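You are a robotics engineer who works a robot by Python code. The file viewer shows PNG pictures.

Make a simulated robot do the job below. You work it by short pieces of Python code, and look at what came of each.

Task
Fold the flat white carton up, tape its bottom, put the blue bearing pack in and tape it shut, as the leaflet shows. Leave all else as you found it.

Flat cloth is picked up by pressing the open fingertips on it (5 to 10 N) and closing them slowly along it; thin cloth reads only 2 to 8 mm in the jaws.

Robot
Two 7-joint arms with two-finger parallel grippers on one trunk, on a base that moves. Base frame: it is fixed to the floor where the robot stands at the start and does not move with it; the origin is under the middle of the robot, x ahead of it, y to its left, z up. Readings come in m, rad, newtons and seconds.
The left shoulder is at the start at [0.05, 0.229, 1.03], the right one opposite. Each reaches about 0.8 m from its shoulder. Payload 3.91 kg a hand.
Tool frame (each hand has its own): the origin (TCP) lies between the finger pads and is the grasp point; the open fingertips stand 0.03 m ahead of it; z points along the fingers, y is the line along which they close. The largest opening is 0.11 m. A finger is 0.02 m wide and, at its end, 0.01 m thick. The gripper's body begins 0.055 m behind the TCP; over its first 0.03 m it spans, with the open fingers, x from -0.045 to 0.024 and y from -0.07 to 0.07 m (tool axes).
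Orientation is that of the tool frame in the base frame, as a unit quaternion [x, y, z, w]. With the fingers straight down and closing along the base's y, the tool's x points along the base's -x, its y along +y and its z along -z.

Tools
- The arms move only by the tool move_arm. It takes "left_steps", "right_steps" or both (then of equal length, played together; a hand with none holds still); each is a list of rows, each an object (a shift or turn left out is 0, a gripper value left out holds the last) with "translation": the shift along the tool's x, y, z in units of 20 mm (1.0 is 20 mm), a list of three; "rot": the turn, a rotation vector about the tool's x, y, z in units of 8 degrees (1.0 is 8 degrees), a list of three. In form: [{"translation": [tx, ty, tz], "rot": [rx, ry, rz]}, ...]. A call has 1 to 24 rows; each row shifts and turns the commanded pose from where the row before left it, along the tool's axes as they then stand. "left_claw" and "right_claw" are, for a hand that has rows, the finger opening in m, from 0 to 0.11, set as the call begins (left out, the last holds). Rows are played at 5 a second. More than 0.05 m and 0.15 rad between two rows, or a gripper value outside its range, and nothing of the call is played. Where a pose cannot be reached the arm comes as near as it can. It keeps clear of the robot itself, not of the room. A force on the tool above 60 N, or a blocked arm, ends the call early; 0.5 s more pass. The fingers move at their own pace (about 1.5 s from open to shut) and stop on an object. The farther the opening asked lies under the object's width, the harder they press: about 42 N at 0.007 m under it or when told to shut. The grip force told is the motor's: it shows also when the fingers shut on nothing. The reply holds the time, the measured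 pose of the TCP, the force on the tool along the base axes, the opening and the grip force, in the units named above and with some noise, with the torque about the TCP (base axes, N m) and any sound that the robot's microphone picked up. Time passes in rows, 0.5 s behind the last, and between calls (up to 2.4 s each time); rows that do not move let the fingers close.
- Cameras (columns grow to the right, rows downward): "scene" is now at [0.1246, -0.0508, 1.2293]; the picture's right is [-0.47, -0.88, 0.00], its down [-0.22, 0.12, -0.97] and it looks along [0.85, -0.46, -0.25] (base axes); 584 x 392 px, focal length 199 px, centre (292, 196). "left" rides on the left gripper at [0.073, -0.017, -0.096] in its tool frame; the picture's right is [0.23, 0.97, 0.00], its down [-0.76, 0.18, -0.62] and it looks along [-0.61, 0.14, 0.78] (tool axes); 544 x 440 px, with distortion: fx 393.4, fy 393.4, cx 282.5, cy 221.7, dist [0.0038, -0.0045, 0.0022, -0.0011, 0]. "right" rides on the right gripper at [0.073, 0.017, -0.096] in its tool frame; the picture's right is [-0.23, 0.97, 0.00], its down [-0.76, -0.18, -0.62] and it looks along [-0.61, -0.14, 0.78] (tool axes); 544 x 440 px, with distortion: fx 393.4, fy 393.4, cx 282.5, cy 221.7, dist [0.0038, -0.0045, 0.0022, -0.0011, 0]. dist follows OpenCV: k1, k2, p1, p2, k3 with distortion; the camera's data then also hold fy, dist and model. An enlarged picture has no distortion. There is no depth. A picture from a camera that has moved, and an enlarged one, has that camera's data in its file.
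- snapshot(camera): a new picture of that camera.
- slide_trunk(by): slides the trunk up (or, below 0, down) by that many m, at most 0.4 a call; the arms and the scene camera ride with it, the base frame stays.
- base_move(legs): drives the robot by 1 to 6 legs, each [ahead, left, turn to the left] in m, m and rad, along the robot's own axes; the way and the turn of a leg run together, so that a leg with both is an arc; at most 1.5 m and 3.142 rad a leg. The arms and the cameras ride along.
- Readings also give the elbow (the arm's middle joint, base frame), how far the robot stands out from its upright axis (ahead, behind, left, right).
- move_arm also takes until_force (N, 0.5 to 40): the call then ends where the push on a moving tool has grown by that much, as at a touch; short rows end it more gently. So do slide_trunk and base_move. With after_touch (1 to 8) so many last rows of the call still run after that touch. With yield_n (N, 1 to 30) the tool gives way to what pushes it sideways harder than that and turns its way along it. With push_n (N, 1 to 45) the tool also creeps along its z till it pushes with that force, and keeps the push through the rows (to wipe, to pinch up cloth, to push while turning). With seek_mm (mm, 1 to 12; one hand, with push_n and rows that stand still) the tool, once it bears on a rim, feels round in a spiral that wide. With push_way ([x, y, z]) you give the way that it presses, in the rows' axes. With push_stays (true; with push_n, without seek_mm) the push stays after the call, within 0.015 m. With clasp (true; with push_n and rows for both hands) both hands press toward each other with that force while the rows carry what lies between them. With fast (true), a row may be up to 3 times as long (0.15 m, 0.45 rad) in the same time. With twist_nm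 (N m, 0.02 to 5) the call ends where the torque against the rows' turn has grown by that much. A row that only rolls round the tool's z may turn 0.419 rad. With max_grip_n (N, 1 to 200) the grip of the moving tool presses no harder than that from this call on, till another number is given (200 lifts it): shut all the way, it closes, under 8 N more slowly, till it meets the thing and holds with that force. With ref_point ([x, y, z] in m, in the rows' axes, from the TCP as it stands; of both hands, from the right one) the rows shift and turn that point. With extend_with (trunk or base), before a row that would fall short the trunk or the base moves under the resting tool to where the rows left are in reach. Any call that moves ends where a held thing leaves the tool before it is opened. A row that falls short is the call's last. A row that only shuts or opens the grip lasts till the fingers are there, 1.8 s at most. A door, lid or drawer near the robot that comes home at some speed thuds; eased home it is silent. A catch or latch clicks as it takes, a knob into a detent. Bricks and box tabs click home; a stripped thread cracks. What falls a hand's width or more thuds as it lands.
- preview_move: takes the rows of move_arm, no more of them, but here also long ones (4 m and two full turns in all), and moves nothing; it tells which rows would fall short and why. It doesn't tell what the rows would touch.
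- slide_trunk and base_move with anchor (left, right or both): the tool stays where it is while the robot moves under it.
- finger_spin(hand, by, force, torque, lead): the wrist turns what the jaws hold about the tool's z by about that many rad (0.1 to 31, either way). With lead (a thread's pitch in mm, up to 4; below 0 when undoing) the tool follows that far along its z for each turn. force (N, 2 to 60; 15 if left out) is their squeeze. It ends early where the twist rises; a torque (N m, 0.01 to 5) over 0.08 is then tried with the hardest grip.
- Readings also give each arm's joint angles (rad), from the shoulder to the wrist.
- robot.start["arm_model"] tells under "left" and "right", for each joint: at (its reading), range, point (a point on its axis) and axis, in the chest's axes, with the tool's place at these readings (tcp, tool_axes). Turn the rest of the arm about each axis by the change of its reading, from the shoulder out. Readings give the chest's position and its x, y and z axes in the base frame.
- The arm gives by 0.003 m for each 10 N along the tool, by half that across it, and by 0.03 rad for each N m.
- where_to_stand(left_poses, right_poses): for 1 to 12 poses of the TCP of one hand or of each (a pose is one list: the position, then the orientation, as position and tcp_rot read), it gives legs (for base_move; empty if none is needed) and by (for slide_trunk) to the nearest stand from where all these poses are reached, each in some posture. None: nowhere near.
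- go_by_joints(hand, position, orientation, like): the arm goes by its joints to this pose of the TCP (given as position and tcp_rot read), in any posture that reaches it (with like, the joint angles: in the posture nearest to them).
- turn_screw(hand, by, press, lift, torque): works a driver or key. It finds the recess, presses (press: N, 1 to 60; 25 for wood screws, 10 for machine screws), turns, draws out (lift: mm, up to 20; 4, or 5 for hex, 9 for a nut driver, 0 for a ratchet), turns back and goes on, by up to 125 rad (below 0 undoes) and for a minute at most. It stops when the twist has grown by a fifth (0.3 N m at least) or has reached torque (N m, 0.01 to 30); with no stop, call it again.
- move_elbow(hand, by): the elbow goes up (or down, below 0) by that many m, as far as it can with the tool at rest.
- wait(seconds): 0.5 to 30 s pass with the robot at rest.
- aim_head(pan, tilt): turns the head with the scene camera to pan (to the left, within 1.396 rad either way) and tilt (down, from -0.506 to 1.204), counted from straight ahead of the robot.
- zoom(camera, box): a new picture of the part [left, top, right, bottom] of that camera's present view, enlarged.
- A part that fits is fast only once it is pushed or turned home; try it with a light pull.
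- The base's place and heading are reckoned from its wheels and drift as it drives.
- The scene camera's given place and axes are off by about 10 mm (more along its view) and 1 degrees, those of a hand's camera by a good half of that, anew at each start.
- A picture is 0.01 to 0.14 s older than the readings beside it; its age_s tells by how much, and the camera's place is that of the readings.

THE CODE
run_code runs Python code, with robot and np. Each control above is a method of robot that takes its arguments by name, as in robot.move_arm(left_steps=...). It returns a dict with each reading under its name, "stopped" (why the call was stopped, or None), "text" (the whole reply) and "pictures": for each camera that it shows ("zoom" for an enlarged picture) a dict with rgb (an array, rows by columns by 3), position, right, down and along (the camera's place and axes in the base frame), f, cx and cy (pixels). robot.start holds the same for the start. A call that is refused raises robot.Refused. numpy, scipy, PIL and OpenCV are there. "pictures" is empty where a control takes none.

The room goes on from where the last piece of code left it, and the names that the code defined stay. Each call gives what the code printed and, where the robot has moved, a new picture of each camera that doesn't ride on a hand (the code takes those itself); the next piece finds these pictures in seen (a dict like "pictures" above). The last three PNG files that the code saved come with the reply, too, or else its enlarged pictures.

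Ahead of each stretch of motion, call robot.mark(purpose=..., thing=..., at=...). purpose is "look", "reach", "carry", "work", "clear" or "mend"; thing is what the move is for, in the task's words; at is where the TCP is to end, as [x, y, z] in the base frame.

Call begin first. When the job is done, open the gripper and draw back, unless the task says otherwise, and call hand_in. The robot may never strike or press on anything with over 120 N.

Request:
begin()

```text
The code runs in /workdir/runs/start0.
time: 0.0
left_position: [0.4968, 0.0302, 0.9854]
left_tcp_rot: [0.0, 1.0, 0.0, 0.0]
left_ft_force: [-0.3, -0.1, -0.7]
left_torque: [-0.02, -0.03, -0.02]
left_opening: 0.11
left_grip_force: 0.1
left_joint angles: [1.775, 0.227, -1.4, 1.299, -1.431, 1.831, -2.035]
left_elbow: [0.347, 0.2769, 1.0962]
right_position: [0.3295, -0.3042, 1.0208]
right_tcp_rot: [0.0, 1.0, 0.0, 0.0]
right_ft_force: [0.3, 0.0, 0.6]
right_torque: [-0.03, 0.02, 0.01]
right_opening: 0.11
right_grip_force: 0.1
right_joint angles: [-0.077, 2.203, 0.421, 2.082, 2.267, -1.508, 0.653]
right_elbow: [0.0836, -0.4747, 1.2154]
trunk travel left (down, up): [-0.25, 0.253]
robot x, y, heading: [-0.0032, -0.0018, 0.004]
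stands out: [0.542, 0.295, 0.346, 0.549]
chest position: [0.0002, 0.0001, 1.0302]
chest axes: [[1.0, 0.0, 0.0], [0.0, 1.0, 0.0], [0.0, 0.0, 1.0]]
head pan, tilt: [-0.49, 0.251]
at 0 s; pictures: scene
```

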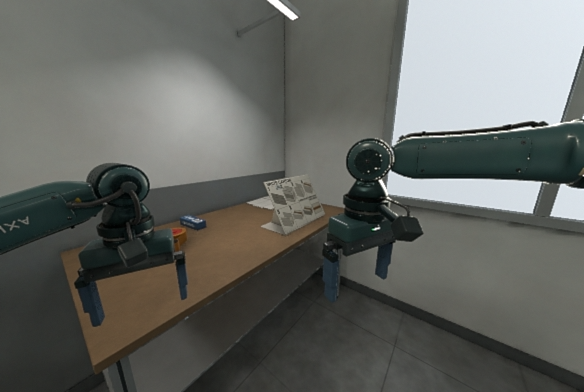

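```python
import numpy as np, cv2
from PIL import Image
print(robot.start.keys())
for k,v in robot.start.items():
    if k not in('pictures','text'): print(k,v)
p=robot.start['pictures']['scene']
print({k:v for k,v in p.items() if k!='rgb'})
def save(p,name,s=1):
    im=Image.fromarray(p['rgb'] if isinstance(p,dict) else p)
    if s!=1: im=im.resize((int(im.width*s),int(im.height*s)),Image.LANCZOS)
    im.save(name)
z=robot.zoom(camera='scene',box=[150,150,350,285]); save(z['pictures']['zoom'],'z1.png')
l=robot.snapshot(camera='left'); save(l['pictures']['left'],'l.png')
r=robot.snapshot(camera='right'); save(r['pictures']['right'],'r.png')
print(z['pictures']['zoom']['rgb'].shape, {k:v for k,v in z['pictures']['zoom'].items() if k!='rgb'})
```

```text
dict_keys(['stopped', 'text', 'time', 'left_position', 'left_tcp_rot', 'left_ft_force', 'left_torque', 'left_opening', 'left_grip_force', 'left_joint angles', 'left_elbow', 'right_position', 'right_tcp_rot', 'right_ft_force', 'right_torque', 'right_opening', 'right_grip_force', 'right_joint angles', 'right_elbow', 'trunk travel left (down, up)', 'robot x, y, heading', 'stands out', 'chest position', 'chest axes', 'head pan, tilt', 'pictures', 'arm_model'])
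stopped None
time 0.0
left_position [0.4968, 0.0302, 0.9854]
left_tcp_rot [0.0, 1.0, 0.0, 0.0]
left_ft_force [-0.3, -0.1, -0.7]
left_torque [-0.02, -0.03, -0.02]
left_opening 0.11
left_grip_force 0.1
left_joint angles [1.775, 0.227, -1.4, 1.299, -1.431, 1.831, -2.035]
left_elbow [0.347, 0.2769, 1.0962]
right_position [0.3295, -0.3042, 1.0208]
right_tcp_rot [0.0, 1.0, 0.0, 0.0]
right_ft_force [0.3, 0.0, 0.6]
right_torque [-0.03, 0.02, 0.01]
right_opening 0.11
right_grip_force 0.1
right_joint angles [-0.077, 2.203, 0.421, 2.082, 2.267, -1.508, 0.653]
right_elbow [0.0836, -0.4747, 1.2154]
trunk travel left (down, up) [-0.25, 0.253]
robot x, y, heading [-0.0032, -0.0018, 0.004]
stands out [0.542, 0.295, 0.346, 0.549]
chest position [0.0002, 0.0001, 1.0302]
chest axes [[1.0, 0.0, 0.0], [0.0, 1.0, 0.0], [0.0, 0.0, 1.0]]
head pan, tilt [-0.49, 0.251]
arm_model {'left': {'at': [1.77552, 0.22724, -1.40028, 1.29852, -1.43152, 1.8305, -2.0347], 'range': [[-1.15192, 2.96706], [-0.40143, 2.56563], [-2.56563, 2.56563], [0.03491, 2.51327], [-2.86234, 2.86234], [-2.00713, 2.00713], [-3.00197, 3.00197]], 'point': [[0.05, 0.1646, 0.0], [0.05, 0.229, 0.0], [0.1387, 0.2499, 0.0184], [0.3494, 0.2796, 0.0656], [0.4083, 0.2061, 0.093], [0.4965, 0.0298, 0.1453], [0.4965, 0.0298, 0.0903]], 'axis': [[0.0, -1.0, 0.0], [-0.2033, 0.0, 0.9791], [-0.954, -0.2252, -0.1981], [0.2378, -0.1653, -0.9571], [-0.4326, 0.8643, -0.2567], [0.8943, 0.4475, -0.0001], [0.0001, 0.0, 1.0]], 'slides': [False, False, False, False, False, False, False], 'tcp': [0.4965, 0.0298, -0.0447], 'tool_axes': [[-1.0, -0.0001, 0.0001], [-0.0001, 1.0, 0.0], [-0.0001, 0.0, -1.0]]}, 'right': {'at': [-0.07714, 2.20243, 0.42115, 2.08288, 2.26718, -1.50779, 0.65223], 'range': [[-1.15192, 2.96706], [-0.40143, 2.56563], [-2.56563, 2.56563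], [0.03491, 2.51327], [-2.86234, 2.86234], [-2.00713, 2.00713], [-3.00197, 3.00197]], 'point': [[0.05, -0.1646, 0.0], [0.05, -0.229, 0.0], [0.0542, -0.3041, 0.0548], [0.0828, -0.4744, 0.1877], [0.1689, -0.4279, 0.1944], [0.3307, -0.3043, 0.1816], [0.3307, -0.3043, 0.1266]], 'axis': [[0.0, -1.0, 0.0], [-0.997, 0.0, 0.077], [0.0455, -0.807, 0.5887], [-0.3509, 0.5389, 0.7658], [0.793, 0.6059, -0.063], [0.6071, -0.7946, -0.0003], [-0.0002, 0.0002, -1.0]], 'slides': [False, False, False, False, False, False, False], 'tcp': [0.3306, -0.3042, -0.0084], 'tool_axes': [[-1.0, -0.0002, 0.0002], [-0.0002, 1.0, 0.0002], [-0.0002, 0.0002, -1.0]]}}
{'position': array([ 0.1246, -0.0508,  1.2293]), 'right': array([-0.4707, -0.8823,  0.    ]), 'down': array([-0.2202,  0.1174, -0.9684]), 'along': array([ 0.8544, -0.4558, -0.2495]), 'f': 199.4, 'cx': 292.0, 'cy': 196.0, 'age_s': 0.115}
(392, 584, 3) {'position': array([ 0.1246, -0.0508,  1.2293]), 'right': array([-0.4707, -0.8823,  0.    ]), 'down': array([-0.2202,  0.1174, -0.9684]), 'along': array([ 0.8544, -0.4558, -0.2495]), 'f': 579.0, 'cx': 414.0, 'cy': 133.6, 'age_s': 0.115}
at 0 s; pictures: z1.png, l.png, r.png
```

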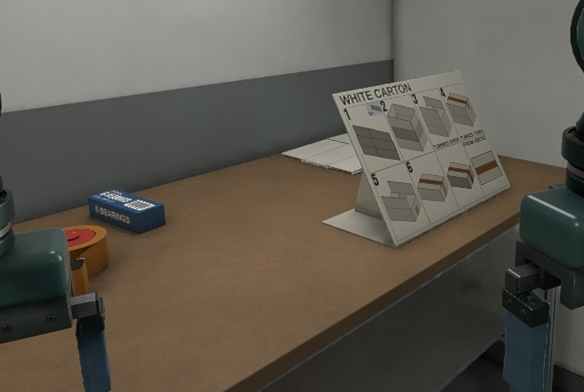

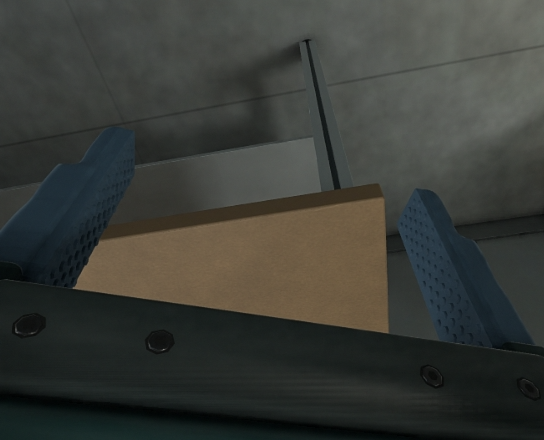

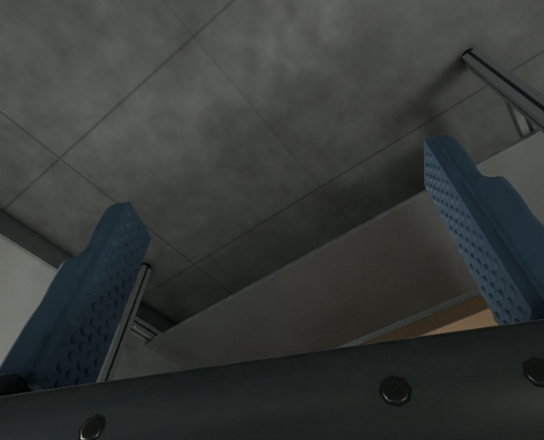

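```python
z=robot.zoom(camera='scene',box=[250,170,340,235]); save(z['pictures']['zoom'],'z1.png',2)
z=robot.zoom(camera='scene',box=[140,200,230,262]); save(z['pictures']['zoom'],'z2.png',1.5)
z=robot.snapshot(camera='scene'); save(z['pictures']['scene'],'z3.png',2)
```

```text
at 0 s; pictures: z1.png, z2.png, z3.png
```

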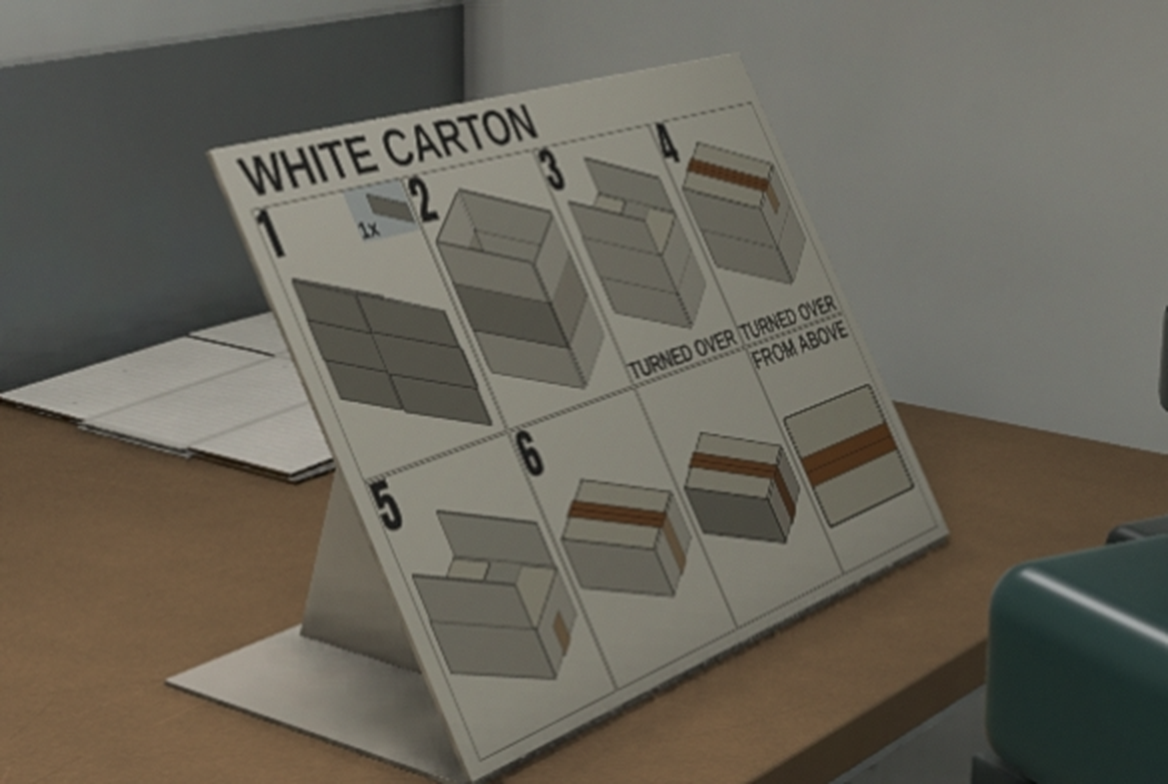

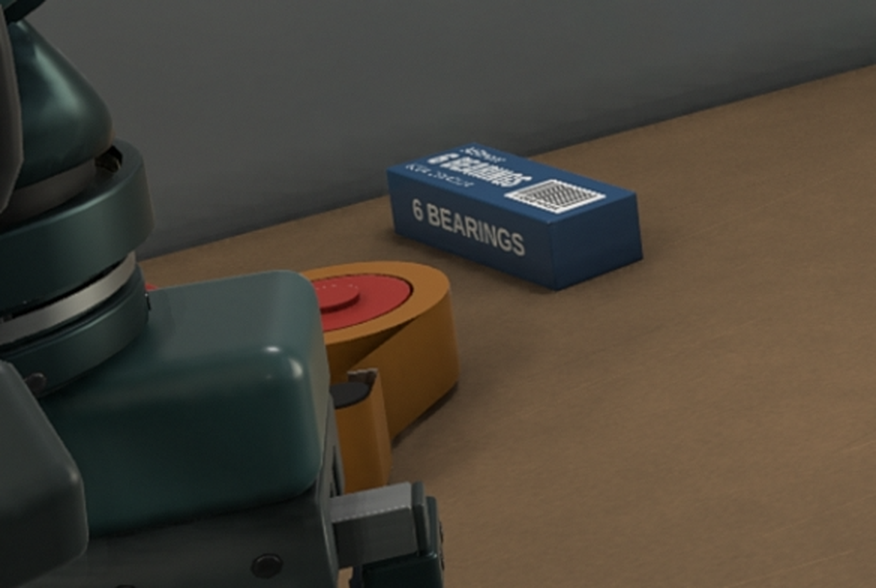

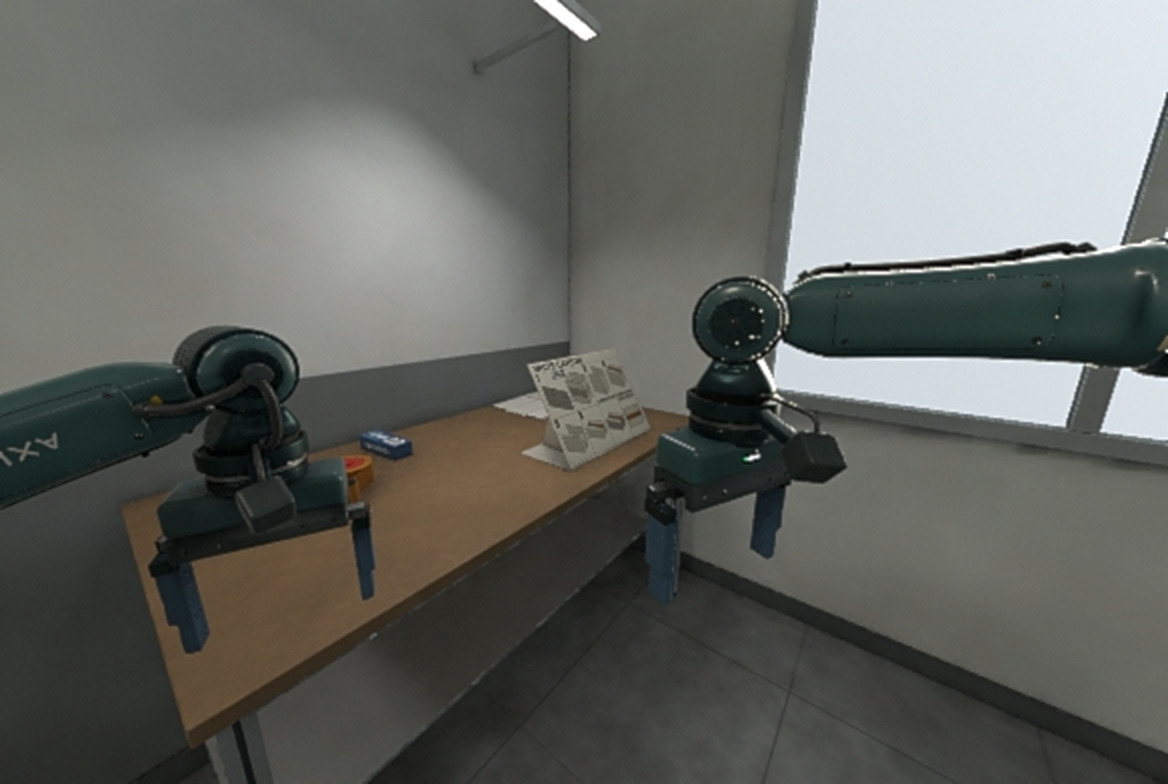

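```python
from scipy.spatial.transform import Rotation as R
np.set_printoptions(precision=4,suppress=True,linewidth=160)
def ray(p,u,v):
    if 'dist' in p and p.get('dist') is not None:
        K=np.array([[p['f'],0,p['cx']],[0,p.get('fy',p['f']),p['cy']],[0,0,1]])
        x,y=cv2.undistortPoints(np.array([[[u,v]]],float),K,np.array(p['dist'],float))[0,0]
    else:
        x=(u-p['cx'])/p['f']; y=(v-p['cy'])/p['f']
    d=np.array(p['along'])+x*np.array(p['right'])+y*np.array(p['down'])
    return np.array(p['position']),d/np.linalg.norm(d)
def onz(p,u,v,z):
    o,d=ray(p,u,v); return o+d*(z-o[2])/d[2]
def tri(*rays):
    A=np.zeros((3,3));b=np.zeros(3)
    for o,d in rays:
        M=np.eye(3)-np.outer(d,d);A+=M;b+=M@o
    x=np.linalg.solve(A,b)
    return x,[float(np.linalg.norm(np.cross(x-o,d))) for o,d in rays]
def proj(p,X):
    X=np.array(X,float)-np.array(p['position'])
    return np.array([p['cx']+p['f']*(X@p['right'])/(X@p['along']),p['cy']+p['f']*(X@p['down'])/(X@p['along'])])
S=robot.start['pictures']['scene']; L=l['pictures']['left']; Rr=r['pictures']['right']
print({k:v for k,v in L.items() if k!='rgb'})
print(tri(ray(S,95,370),ray(L,384,198)))
for zt in (0.72,0.75,0.8):
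    print(zt,[onz(S,*uv,zt)[:2] for uv in [(95,370),(61,254),(327,226),(283,233),(324,214),(261,226),(247,202),(193,228),(183,245)]])
```

```text
{'position': array([0.4225, 0.012 , 1.0804]), 'right': array([-0.2274,  0.9738,  0.0002]), 'down': array([0.7625, 0.1779, 0.6221]), 'along': array([ 0.6058,  0.1417, -0.7829]), 'f': 393.4, 'cx': 282.5, 'cy': 221.7, 'fy': 393.4, 'dist': array([ 0.0038, -0.0045,  0.0022, -0.0011,  0.    ]), 'model': 'radial', 'age_s': 0.12}
(array([0.6385, 0.1812, 0.7284]), [0.004676443660533419, 0.004676443660533353])
0.72 [array([0.6491, 0.1904]), array([1.4052, 0.5249]), array([ 1.0765, -0.815 ]), array([ 1.1152, -0.5186]), array([ 1.2719, -0.9378]), array([ 1.2773, -0.4387]), array([ 1.8683, -0.5135]), array([ 1.4488, -0.0494]), array([1.2295, 0.007 ])]
0.75 [array([0.6182, 0.1762]), array([1.3298, 0.491 ]), array([ 1.0204, -0.77  ]), array([ 1.0568, -0.491 ]), array([ 1.2043, -0.8856]), array([ 1.2094, -0.4158]), array([ 1.7656, -0.4863]), array([ 1.3708, -0.0495]), array([1.1645, 0.0036])]
0.8 [array([0.5667, 0.1525]), array([1.2041, 0.4345]), array([ 0.927, -0.695]), array([ 0.9596, -0.4451]), array([ 1.0917, -0.7985]), array([ 1.0962, -0.3777]), array([ 1.5944, -0.4408]), array([ 1.2408, -0.0496]), array([ 1.056 , -0.0021])]
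at 0 s; pictures: none, as the robot has not moved
```

```python
z=robot.zoom(camera='scene',box=[262,172,326,215]); save(z['pictures']['zoom'],'z1.png',2)
z=robot.zoom(camera='scene',box=[230,180,360,267]); save(z['pictures']['zoom'],'z2.png',2)
z=robot.zoom(camera='scene',box=[30,210,330,392]); save(z['pictures']['zoom'],'z3.png',2)
```

```text
at 0 s; pictures: z1.png, z2.png, z3.png
```

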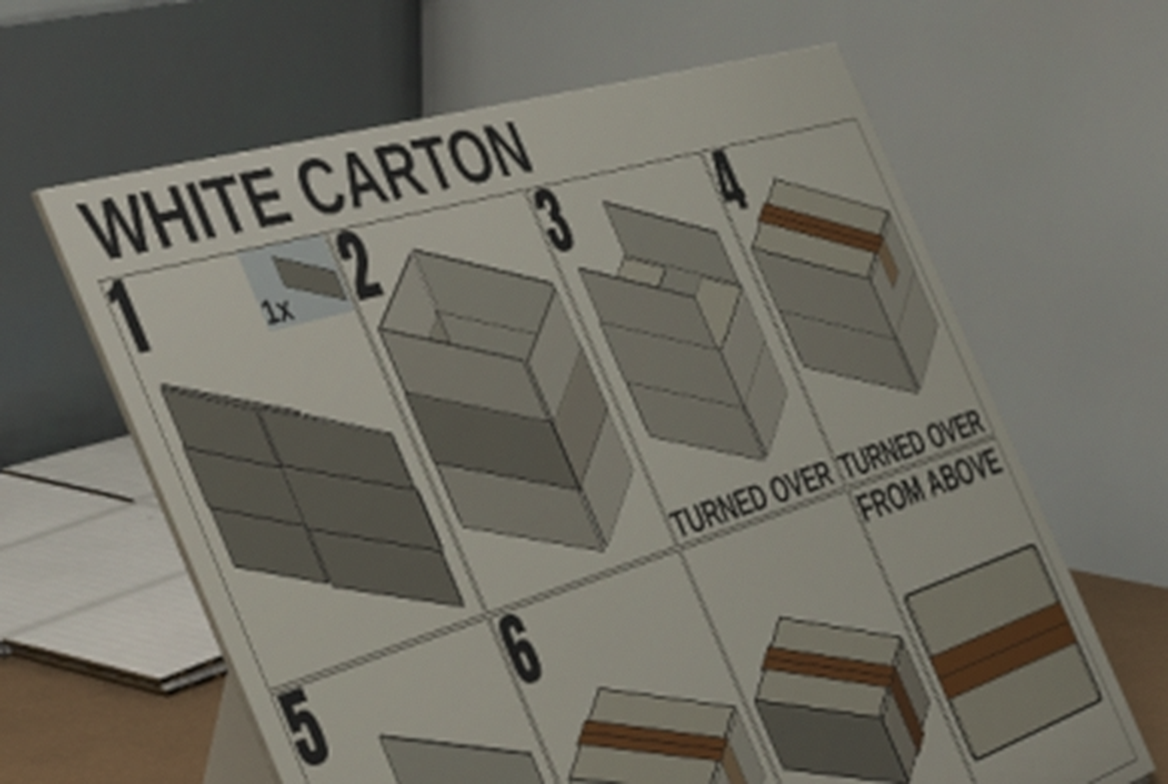

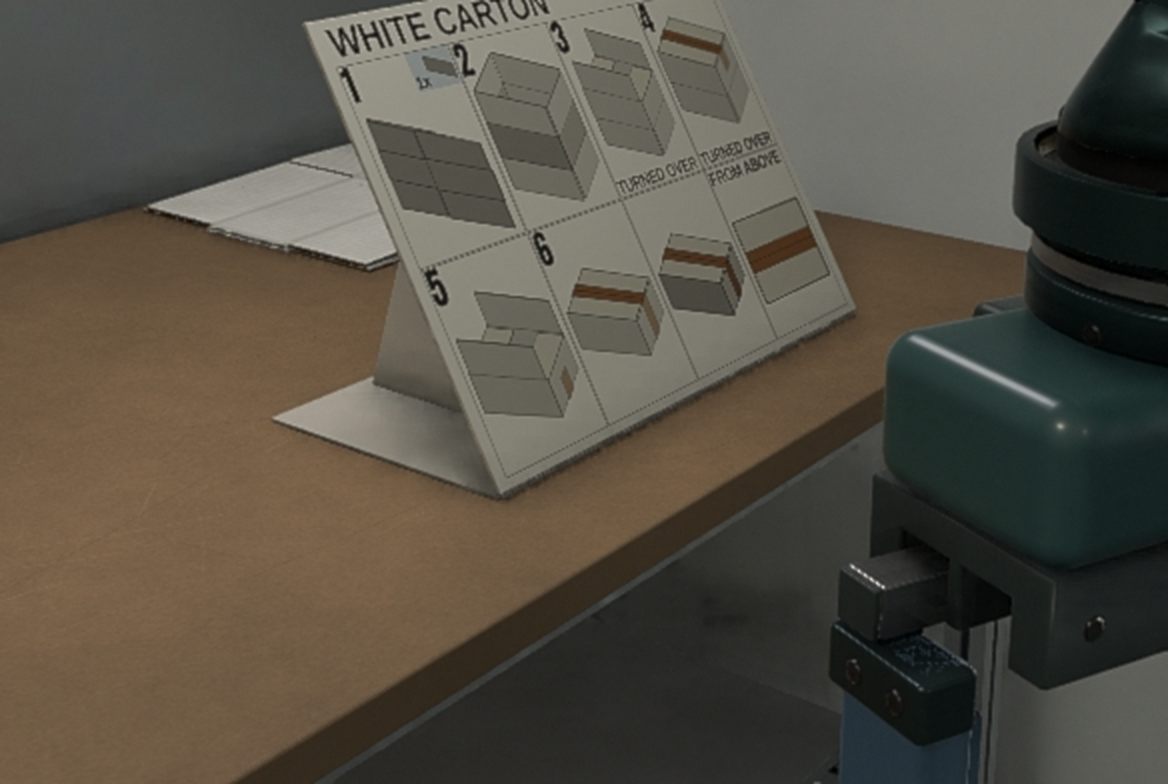

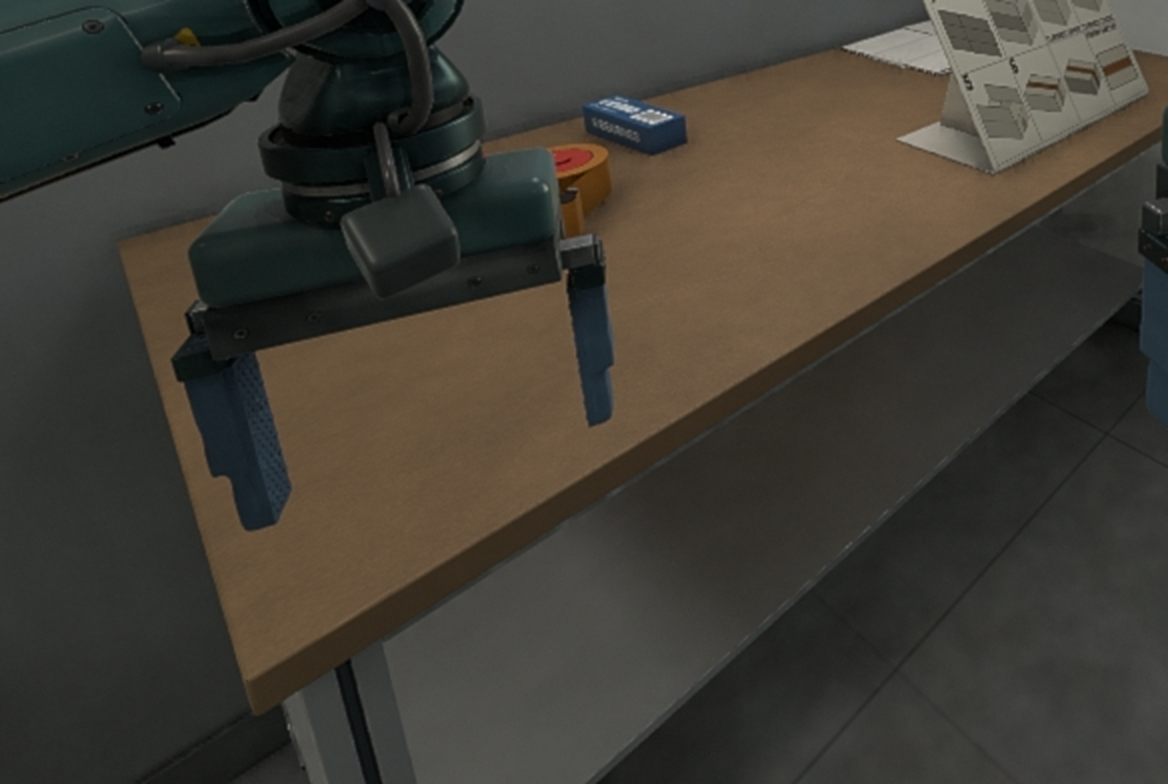

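```python
zt=0.73
e=[onz(S,*uv,zt) for uv in [(93.7,384.5-0),(95,370),(255.6,267.1),(328.5,223.1)]]
print(e)
def z2(u,v): return (230+u/8.985,180+v/8.985)
def z3(u,v): return (30+u/3.893,210+v/3.893)
for n,uv in dict(corner=z3(249,683),bl=z3(118,241),e1=z3(640,450),e2=z3(1160,146),e3=z2(230,783),e4=z2(885,387),c1=z2(370,268),c2=z2(145,209),c3=z2(292,161),back=z2(0,243),r1=z2(820,211),r2=z2(1020,250),lf1=z2(505,495),lf2=z2(856,314),lf3=z2(274,420)).items():
    print(n,onz(S,*uv,zt))
```

```text
[array([0.6022, 0.1775, 0.73  ]), array([0.6388, 0.1856, 0.73  ]), array([ 0.848 , -0.2631,  0.73  ]), array([ 1.0919, -0.8386,  0.73  ])]
corner [0.5996 0.1763 0.73  ]
bl [1.1888 0.4452 0.73  ]
e1 [ 0.6596 -0.021   0.73  ]
e2 [ 0.8367 -0.6351  0.73  ]
e3 [ 0.8477 -0.263   0.73  ]
e4 [ 1.0923 -0.8389  0.73  ]
c1 [ 1.5252 -0.6114  0.73  ]
c2 [ 1.7985 -0.4867  0.73  ]
c3 [ 1.9031 -0.6761  0.73  ]
back [ 1.7528 -0.339   0.73  ]
r1 [ 1.4819 -1.0654  0.73  ]
r2 [ 1.2954 -1.1518  0.73  ]
lf1 [ 1.0621 -0.5135  0.73  ]
lf2 [ 1.2283 -0.9161  0.73  ]
lf3 [ 1.2449 -0.4243  0.73  ]
at 0 s; pictures: none, as the robot has not moved
```

```python
A=np.array([0.404,-0.915]);B=np.array([0.915,0.404]);C0=np.array([0.639,0.186])
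tgt=C0+0.72*A-0.47*B
print(tgt)
robot.mark(purpose='look',thing='flat white carton',at=[float(tgt[0]+0.45),float(tgt[1]+0.22),1.2])
o=robot.slide_trunk(by=0.22)
th=0.416
# one arc leg: find the (ahead,left) that ends at tgt
def arc_leg(dx,dy,dth):
    if abs(dth)<1e-6: return [dx,dy,0.0]
    V=np.array([[np.sin(dth),-(1-np.cos(dth))],[1-np.cos(dth),np.sin(dth)]])/dth
    v=np.linalg.solve(V,[dx,dy]); return [float(v[0]),float(v[1]),float(dth)]
leg=arc_leg(tgt[0],tgt[1],th-0.004); print(leg)
o=robot.base_move(legs=[leg]); print(o['text'])
o=robot.aim_head(pan=-0.1,tilt=0.65); print(o['text'])
```

```text
[ 0.4998 -0.6627]
[0.35622757461349797, -0.7562445236833979, 0.412]
time: 10.8
left_position: [0.9571, -0.4536, 1.2042]
left_tcp_rot: [-0.2, 0.98, 0.0, 0.0]
left_ft_force: [0.3, 0.7, -1.1]
left_torque: [0.01, -0.03, -0.01]
left_opening: 0.11
left_grip_force: 0.1
left_joint angles: [1.78, 0.227, -1.4, 1.295, -1.428, 1.833, -2.037]
left_elbow: [0.7221, -0.2784, 1.3166]
right_position: [0.9361, -0.8253, 1.2411]
right_tcp_rot: [-0.2, 0.98, 0.0, 0.0]
right_ft_force: [-0.7, -0.1, -0.3]
right_torque: [-0.02, -0.01, 0.02]
right_opening: 0.11
right_grip_force: 0.1
right_joint angles: [-0.075, 2.204, 0.424, 2.079, 2.271, -1.513, 0.651]
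right_elbow: [0.7752, -1.0806, 1.4364]
trunk travel left (down, up): [-0.468, 0.035]
robot x, y, heading: [0.5148, -0.6796, 0.4]
stands out: [0.542, 0.295, 0.345, 0.549]
chest position: [0.5125, -0.6748, 1.2478]
chest axes: [[0.9199, 0.3921, -0.0001], [-0.3921, 0.9199, 0.0002], [0.0002, -0.0001, 1.0]]
head pan, tilt: [-0.49, 0.253]
time: 12.1
left_position: [0.9569, -0.4534, 1.2042]
left_tcp_rot: [-0.2, 0.98, 0.0, 0.0]
left_ft_force: [-0.6, -0.2, 0.2]
left_torque: [-0.01, 0.0, 0.03]
left_opening: 0.11
left_grip_force: 0.1
left_joint angles: [1.78, 0.227, -1.4, 1.295, -1.428, 1.833, -2.037]
left_elbow: [0.7221, -0.2784, 1.3166]
right_position: [0.936, -0.8252, 1.2413]
right_tcp_rot: [-0.2, 0.98, 0.0, 0.0]
right_ft_force: [0.1, 0.4, -0.6]
right_torque: [-0.01, 0.01, -0.01]
right_opening: 0.11
right_grip_force: 0.1
right_joint angles: [-0.075, 2.204, 0.424, 2.079, 2.271, -1.513, 0.651]
right_elbow: [0.7752, -1.0806, 1.4364]
trunk travel left (down, up): [-0.468, 0.035]
robot x, y, heading: [0.5148, -0.6797, 0.4]
stands out: [0.542, 0.295, 0.345, 0.549]
chest position: [0.5124, -0.6747, 1.2478]
chest axes: [[0.9199, 0.3922, 0.0], [-0.3922, 0.9199, 0.0], [0.0, 0.0, 1.0]]
head pan, tilt: [-0.101, 0.651]
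at 12 s; pictures: scene
```

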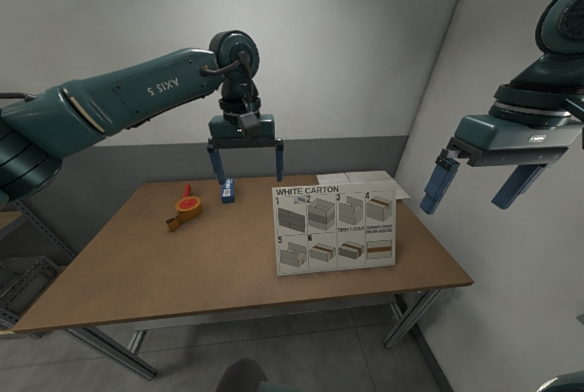

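```python
S2=seen['scene']
def zm(box,name,s=2,cam='scene'):
    z=robot.zoom(camera=cam,box=[float(b) for b in box])['pictures']['zoom']; save(z,name,s); return z
def zc(u,v,w,name,s=2,cam='scene'):
    h=w*(392/584 if cam=='scene' else 440/544)
    return zm([u-w/2,v-h/2,u+w/2,v+h/2],name,s,cam)
Zl=zc(335,229,145,'z1.png'); Zg=zc(200,205,97,'z2.png'); Zc=zc(362,195,110,'z3.png')
```

```text
at 12 s; pictures: z1.png, z2.png, z3.png
```

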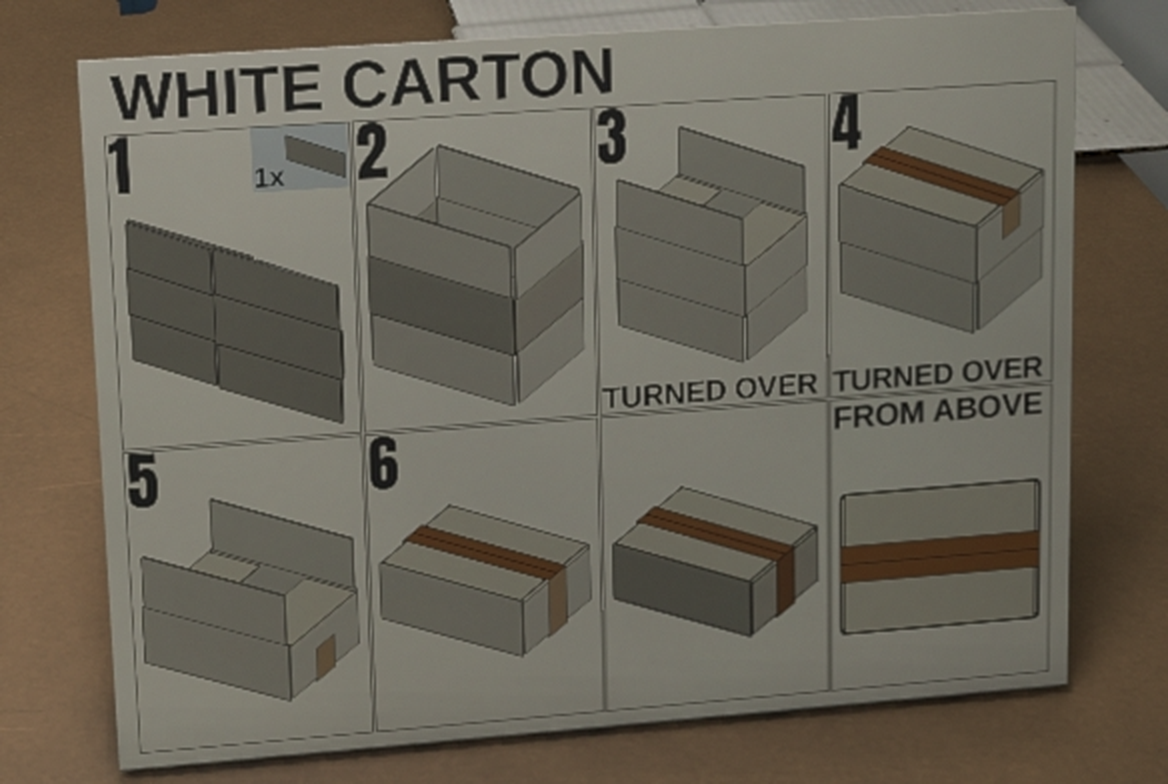

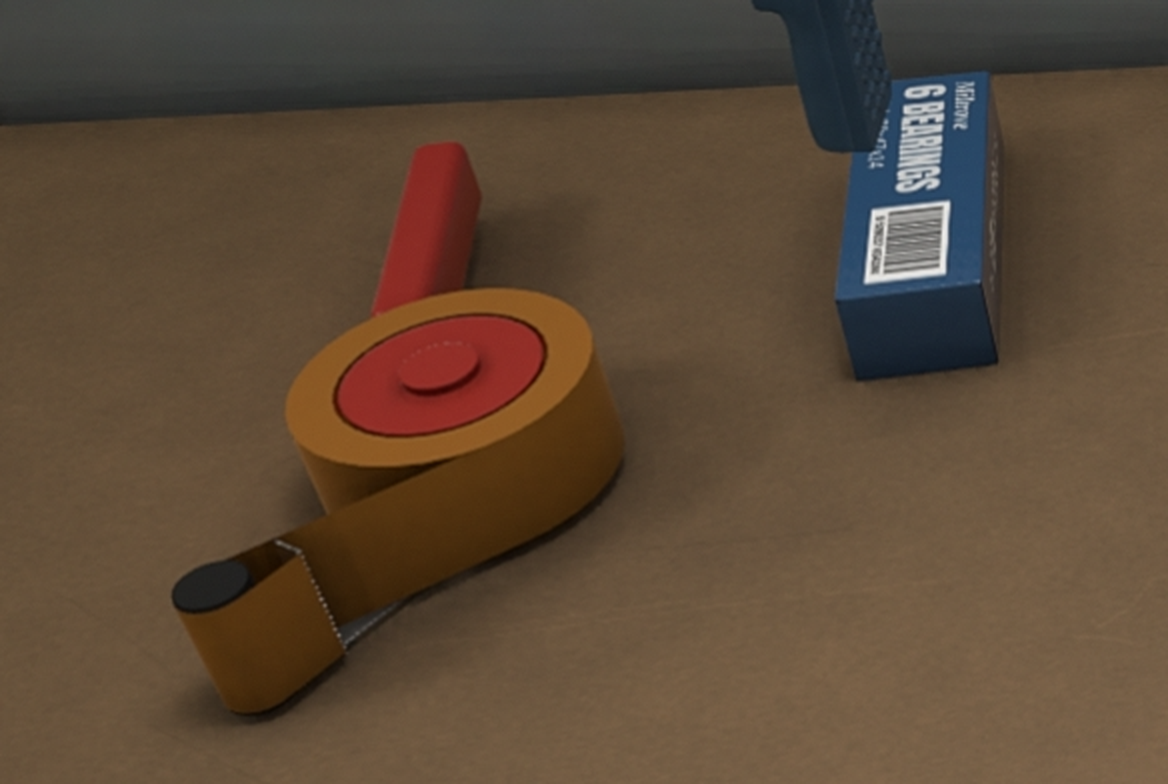

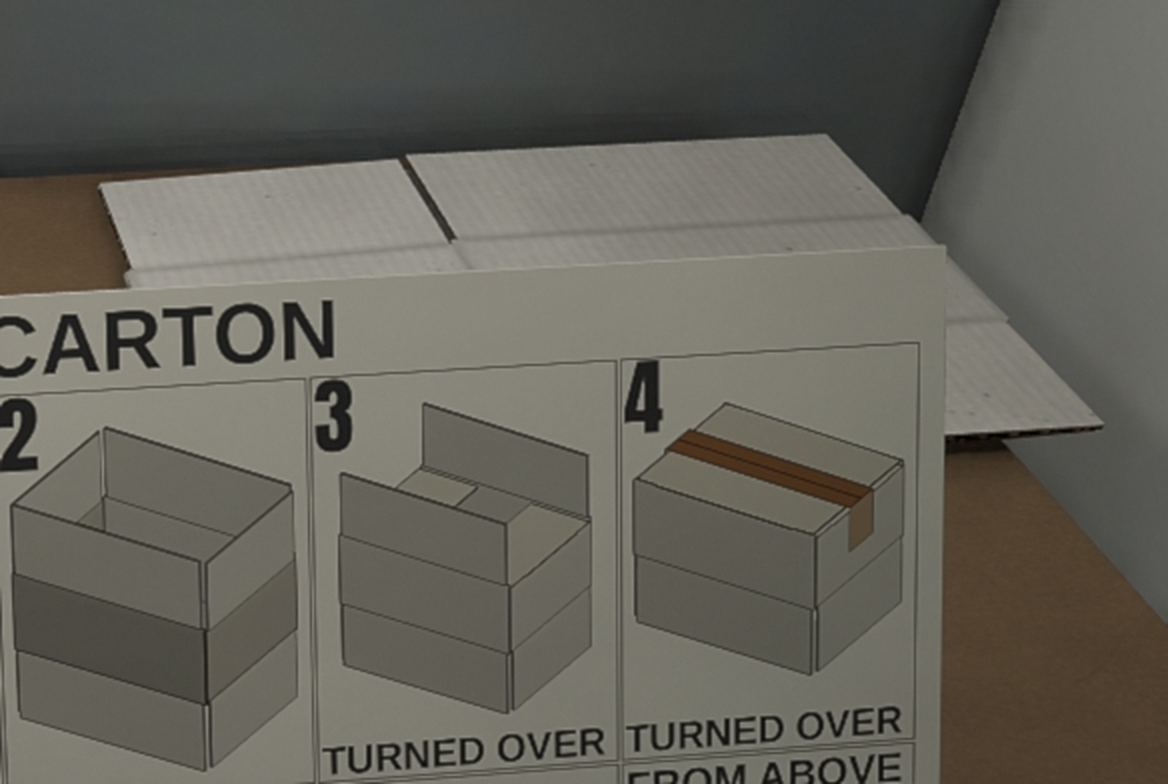

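```python
zt=0.73
P=lambda p,u,v,z=zt,s=1: onz(p,u/s,v/s,z)
fl=P(S2,14,329.5); fr=P(S2,473,282); bl=P(S2,142,182)
print(fl,fr,bl, np.arctan2(*(fr-fl)[1::-1]))
A=(fr-fl)[:2]/np.linalg.norm((fr-fl)[:2]); B=np.array([-A[1],A[0]]); C0=fl[:2]
def tab(X): return np.array([(X[:2]-C0)@A,(X[:2]-C0)@B,X[2]])
print('fr',tab(fr),'bl',tab(bl),'robot',tab(np.array([0.5148,-0.6797,0])))
for n,uv in dict(c_bl=(99,184),c_slot=(404,157),c_br=(827,134),c_fr=(1103,427),cr1=(907,214),cr2=(1006,319),slot2=(453,240),l1=(126,274),tedge=(1005,447),tedge2=(1167,622),tback=(0,178)).items():
    print(n,tab(P(Zc,*uv,zt+0.006 if n[0]!='t' else zt,2)))
for uv in [(408,322),(447,390)]: print('wall',tab(P(S2,*uv,0)))
print('base nose',tab(P(S2,245,359,0.25)),tab(P(S2,245,359,0.15)))
for n,(u,v,z) in dict(roller=(211,586,.05),roll=(440,372,.05),hend=(440,148,.04),blade=(300,552,.05),pk1=(836,300,.05),pk2=(982,282,.05),pk3=(990,72,.05),pk4=(856,379,0),pk5=(997,362,0)).items():
    print(n,tab(P(Zg,u,v,zt+z,2)))
Zr=zc(440,300,280,'z1.png'); Zb=zc(245,340,150,'z2.png')
```

```text
[0.6089 0.2243 0.73  ] [ 1.1892 -1.1382  0.73  ] [1.3424 0.5545 0.73  ] -1.1681719865645501
fr [ 1.481 -0.     0.73 ] bl [-0.0163  0.8043  0.73  ] robot [ 0.7949 -0.4408  0.    ]
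c_bl [1.0654 0.7629 0.736 ]
c_slot [1.2586 0.7754 0.736 ]
c_br [1.531 0.776 0.736]
c_fr [1.5321 0.4757 0.736 ]
cr1 [1.5341 0.6815 0.736 ]
cr2 [1.5343 0.5728 0.736 ]
slot2 [1.2577 0.681  0.736 ]
l1 [1.0614 0.6653 0.736 ]
tedge [1.4791 0.4721 0.73  ]
tedge2 [1.4839 0.3405 0.73  ]
tback [1.0089 0.7856 0.73  ]
wall [1.5864 0.1334 0.    ]
wall [ 1.6087 -0.1838  0.    ]
base nose [ 0.6119 -0.0165  0.25  ] [0.5956 0.0092 0.15  ]
roller [0.32   0.3756 0.78  ]
roll [0.3653 0.4962 0.78  ]
hend [0.3063 0.6822 0.77  ]
blade [0.3463 0.3911 0.78  ]
pk1 [0.5184 0.5294 0.78  ]
pk2 [0.5787 0.5361 0.78  ]
pk3 [0.5601 0.708  0.78  ]
pk4 [0.5151 0.5375 0.73  ]
pk5 [0.5756 0.5433 0.73  ]
Traceback (most recent call last):
  File "code8", line 15, in <module>
    Zr=zc(440,300,280,'z1.png'); Zb=zc(245,340,150,'z2.png')
  File "code7", line 7, in zc
    return zm([u-w/2,v-h/2,u+w/2,v+h/2],name,s,cam)
  File "code7", line 4, in zm
    z=robot.zoom(camera=cam,box=[float(b) for b in box])['pictures']['zoom']; save(z,name,s); return z
      ~~~~~~~~~~^^^^^^^^^^^^^^^^^^^^^^^^^^^^^^^^^^^^^^^^
Refused: 393.972602739726 is not a number from 0 to 392
at 12 s; pictures: none, as the robot has not moved
```

```python
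def zc(u,v,w,name,s=2,cam='scene'):
    W,H=(584,392) if cam=='scene' else (544,440)
    h=w*H/W
    u=min(max(u,w/2),W-w/2); v=min(max(v,h/2),H-h/2)
    return zm([u-w/2,v-h/2,min(u+w/2,W),min(v+h/2,H)],name,s,cam)
Zr=zc(440,270,280,'z1.png'); Zb=zc(245,340,200,'z2.png'); Zg2=zc(180,215,50,'z3.png')
```

```text
at 12 s; pictures: z1.png, z2.png, z3.png
```

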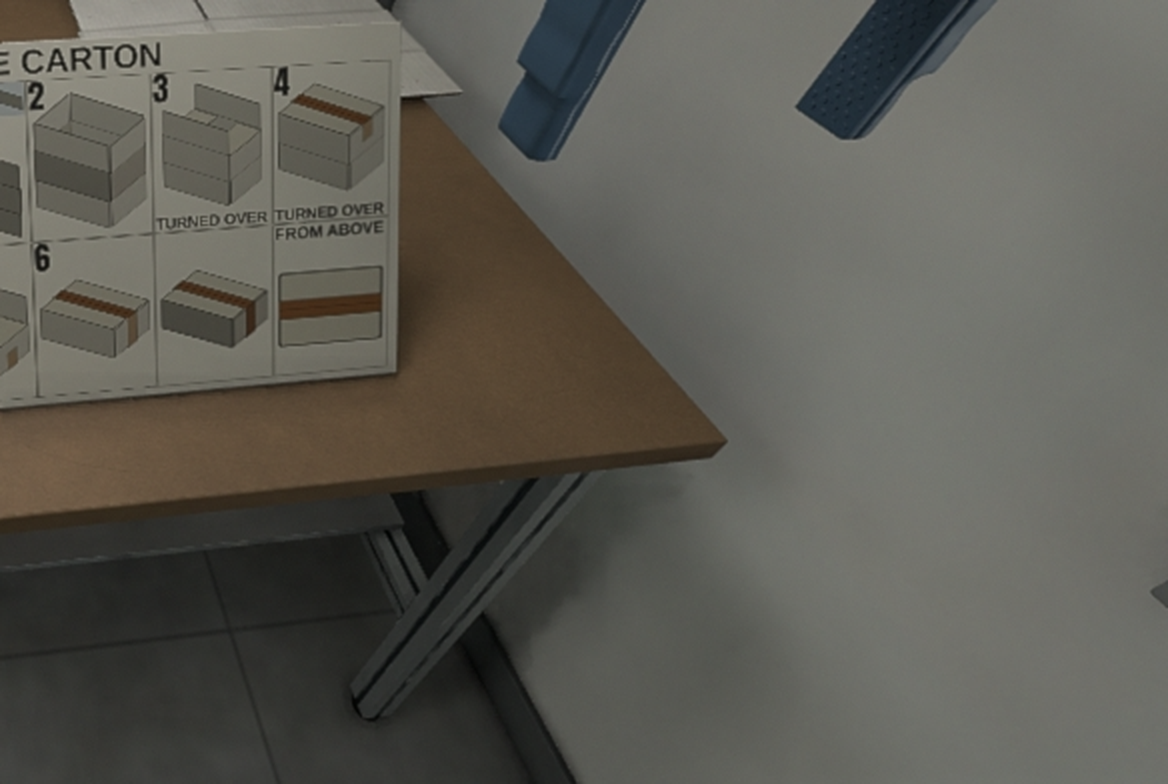

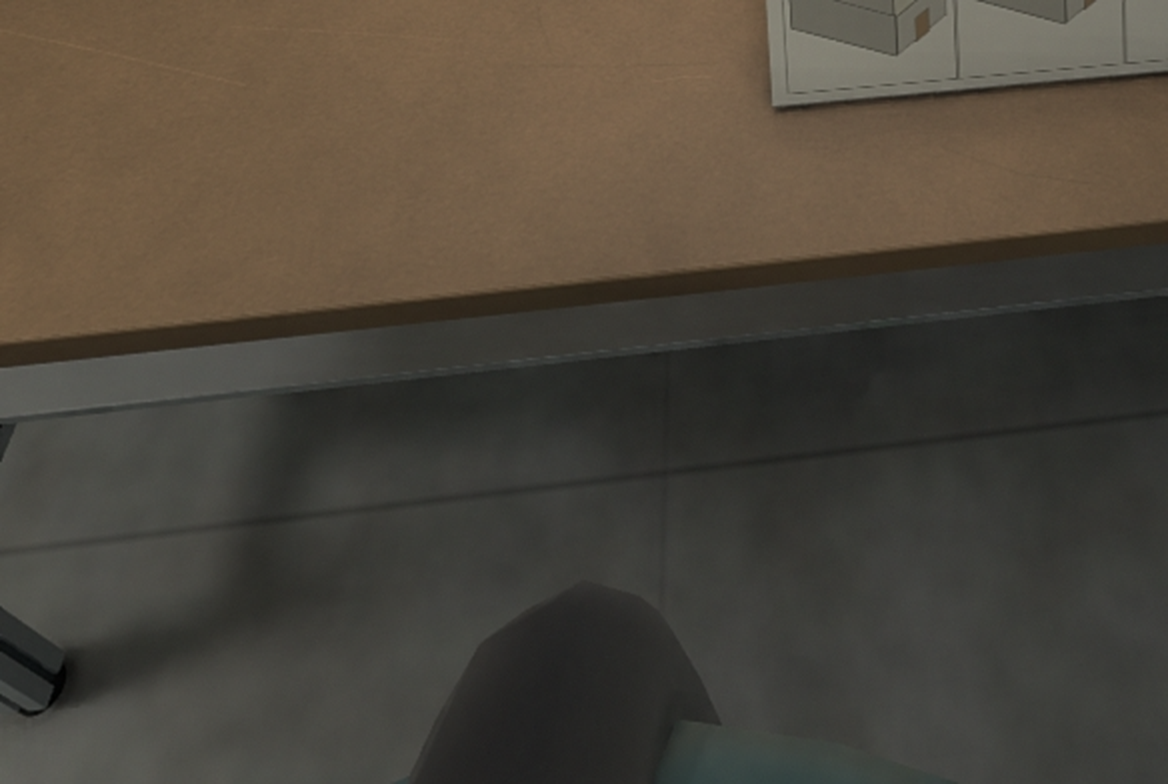

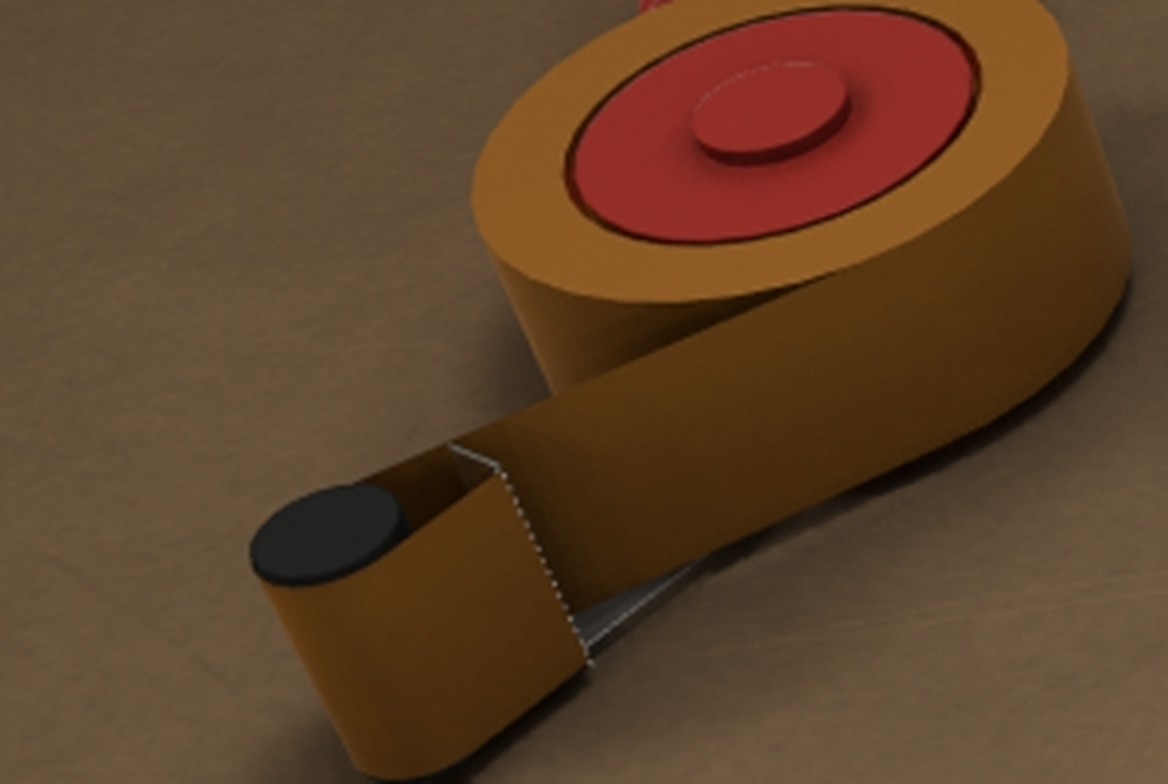

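```python
print('foot',tab(P(Zr,372,715,0,2)))
for z in (0.1,0.15,0.2,0.25,0.3): print(z,'shelf',tab(P(Zr,400,524,z,2)),tab(P(Zb,600,358,z,2)),tab(onz(L,313,138,z)),tab(onz(L,140,163,z)))
print('foot L',tab(onz(L,306,41,0)))
AM=robot.start['arm_model']
def fk(h,q,full=False):
    m=AM[h]; Rm=np.eye(3); t=np.zeros(3); pts=[];axs=[]
    for i in range(7):
        p=np.array(m['point'][i]); a=np.array(m['axis'][i]); a=a/np.linalg.norm(a)
        pw=Rm@p+t; aw=Rm@a; pts.append(pw); axs.append(aw)
        Ri=R.from_rotvec(aw*(q[i]-m['at'][i])).as_matrix()
        Rm=Ri@Rm; t=Ri@(t-pw)+pw
    tcp=Rm@np.array(m['tcp'])+t; Rt=Rm@np.array(m['tool_axes']).T
    if full: return tcp,Rt,np.array(pts),np.array(axs)
    return tcp,Rt
for h in('left','right'):
    p=np.array(AM[h]['point']); print(h,np.linalg.norm(p[3]-p[1]),np.linalg.norm(p[5]-p[3]),np.linalg.norm(np.array(AM[h]['tcp'])-p[5]))
    q=np.array(AM[h]['at']); q[3]=0.035; t,Rt,pts,_=fk(h,q,True); print('max wrist reach',np.linalg.norm(pts[5]-pts[1]))
    print(fk(h,np.zeros(7),True))
```

```text
foot [1.4021 0.0177 0.    ]
0.1 shelf [1.5192 0.2204 0.1   ] [0.5875 0.213  0.1   ] [0.1241 0.24   0.1   ] [0.6184 0.2325 0.1   ]
0.15 shelf [1.4916 0.1999 0.15  ] [0.5956 0.1928 0.15  ] [0.1241 0.2148 0.15  ] [0.5931 0.2076 0.15  ]
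0.2 shelf [1.4641 0.1795 0.2   ] [0.6038 0.1726 0.2   ] [0.124  0.1896 0.2   ] [0.5678 0.1828 0.2   ]
0.25 shelf [1.4365 0.159  0.25  ] [0.6119 0.1525 0.25  ] [0.1239 0.1643 0.25  ] [0.5425 0.1579 0.25  ]
0.3 shelf [1.409  0.1386 0.3   ] [0.62   0.1323 0.3   ] [0.1238 0.1391 0.3   ] [0.5172 0.1331 0.3   ]
foot L [0.1078 0.0161 0.    ]
left 0.31065105826312583 0.30065019540988164 0.19
max wrist reach 0.6106011208818763
(array([ 0.0501,  0.229 , -0.8   ]), array([[-1.    ,  0.    , -0.    ],
       [ 0.    ,  1.    , -0.0001],
       [ 0.    , -0.0001, -1.    ]]), array([[ 0.05  ,  0.1646,  0.    ],
       [ 0.05  ,  0.229 ,  0.    ],
       [ 0.05  ,  0.229 , -0.093 ],
       [ 0.07  ,  0.2289, -0.31  ],
       [ 0.05  ,  0.229 , -0.406 ],
       [ 0.05  ,  0.229 , -0.61  ],
       [ 0.05  ,  0.229 , -0.665 ]]), array([[ 0.    , -1.    ,  0.    ],
       [ 1.    ,  0.    ,  0.    ],
       [-0.    ,  0.0001,  1.    ],
       [-0.    , -1.    ,  0.0001],
       [-0.    ,  0.0001,  1.    ],
       [-0.0001, -1.    ,  0.    ],
       [ 0.    ,  0.0001,  1.    ]]))
right 0.31069002236956367 0.3007085466028526 0.19000005263157166
max wrist reach 0.6106959712259158
(array([ 0.0501, -0.229 , -0.8001]), array([[-1.    ,  0.0001,  0.0001],
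       [ 0.0001,  1.    , -0.0001],
       [-0.0001, -0.0001, -1.    ]]), array([[ 0.05  , -0.1646,  0.    ],
       [ 0.05  , -0.229 ,  0.    ],
       [ 0.05  , -0.229 , -0.0931],
       [ 0.07  , -0.229 , -0.31  ],
       [ 0.0501, -0.229 , -0.4061],
       [ 0.0501, -0.229 , -0.6101],
       [ 0.0501, -0.229 , -0.6651]]), array([[ 0.    , -1.    ,  0.    ],
       [-1.    ,  0.    , -0.0001],
       [ 0.0001, -0.    , -1.    ],
       [-0.    , -1.    ,  0.0001],
       [ 0.0001, -0.0001, -1.    ],
       [-0.0001, -1.    ,  0.0001],
       [ 0.0001, -0.0001, -1.    ]]))
at 12 s; pictures: none, as the robot has not moved
```

```python
def Rtab(): return np.array([[A[0],B[0],0],[A[1],B[1],0],[0,0,1]])
def W(p): p=np.array(p,float); return np.array([*(C0+p[0]*A+p[1]*B),p[2]])
def orient(zdir,ydir):
    z=np.array(zdir,float); z/=np.linalg.norm(z); y=np.array(ydir,float); y=y-z*(y@z); y/=np.linalg.norm(y)
    return np.column_stack([np.cross(y,z),y,z])
def quatW(Rt): return [float(x) for x in R.from_matrix(Rtab()@Rt).as_quat()]
def poseW(p,Rt): return [float(x) for x in W(p)]+quatW(Rt)
for tilt in (0,30):
  for b in (0.45,0.55,0.65):
    Rt=orient([0,np.sin(np.radians(tilt)),-np.cos(np.radians(tilt))],[-1,0,0])
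    o=robot.where_to_stand(right_poses=[poseW([1.15,b,0.77],Rt)])
    print(tilt,b,o['text'])
```

```text
0 0.45 legs: [[0.225, -0.15, 0.0], [0.0, 0.0, 0.524]]
by: -0.3
0 0.55 legs: [[0.225, -0.225, 0.0], [0.0, 0.0, 1.047]]
by: -0.4
0 0.65 legs: None
by: None
30 0.45 legs: [[0.225, -0.075, 0.0], [0.0, 0.0, 0.262]]
by: -0.2
30 0.55 legs: [[0.225, -0.15, 0.0], [0.0, 0.0, 0.524]]
by: -0.3
30 0.65 legs: [[0.225, -0.225, 0.0], [0.0, 0.0, 1.047]]
by: -0.4
at 12 s; pictures: scene
```

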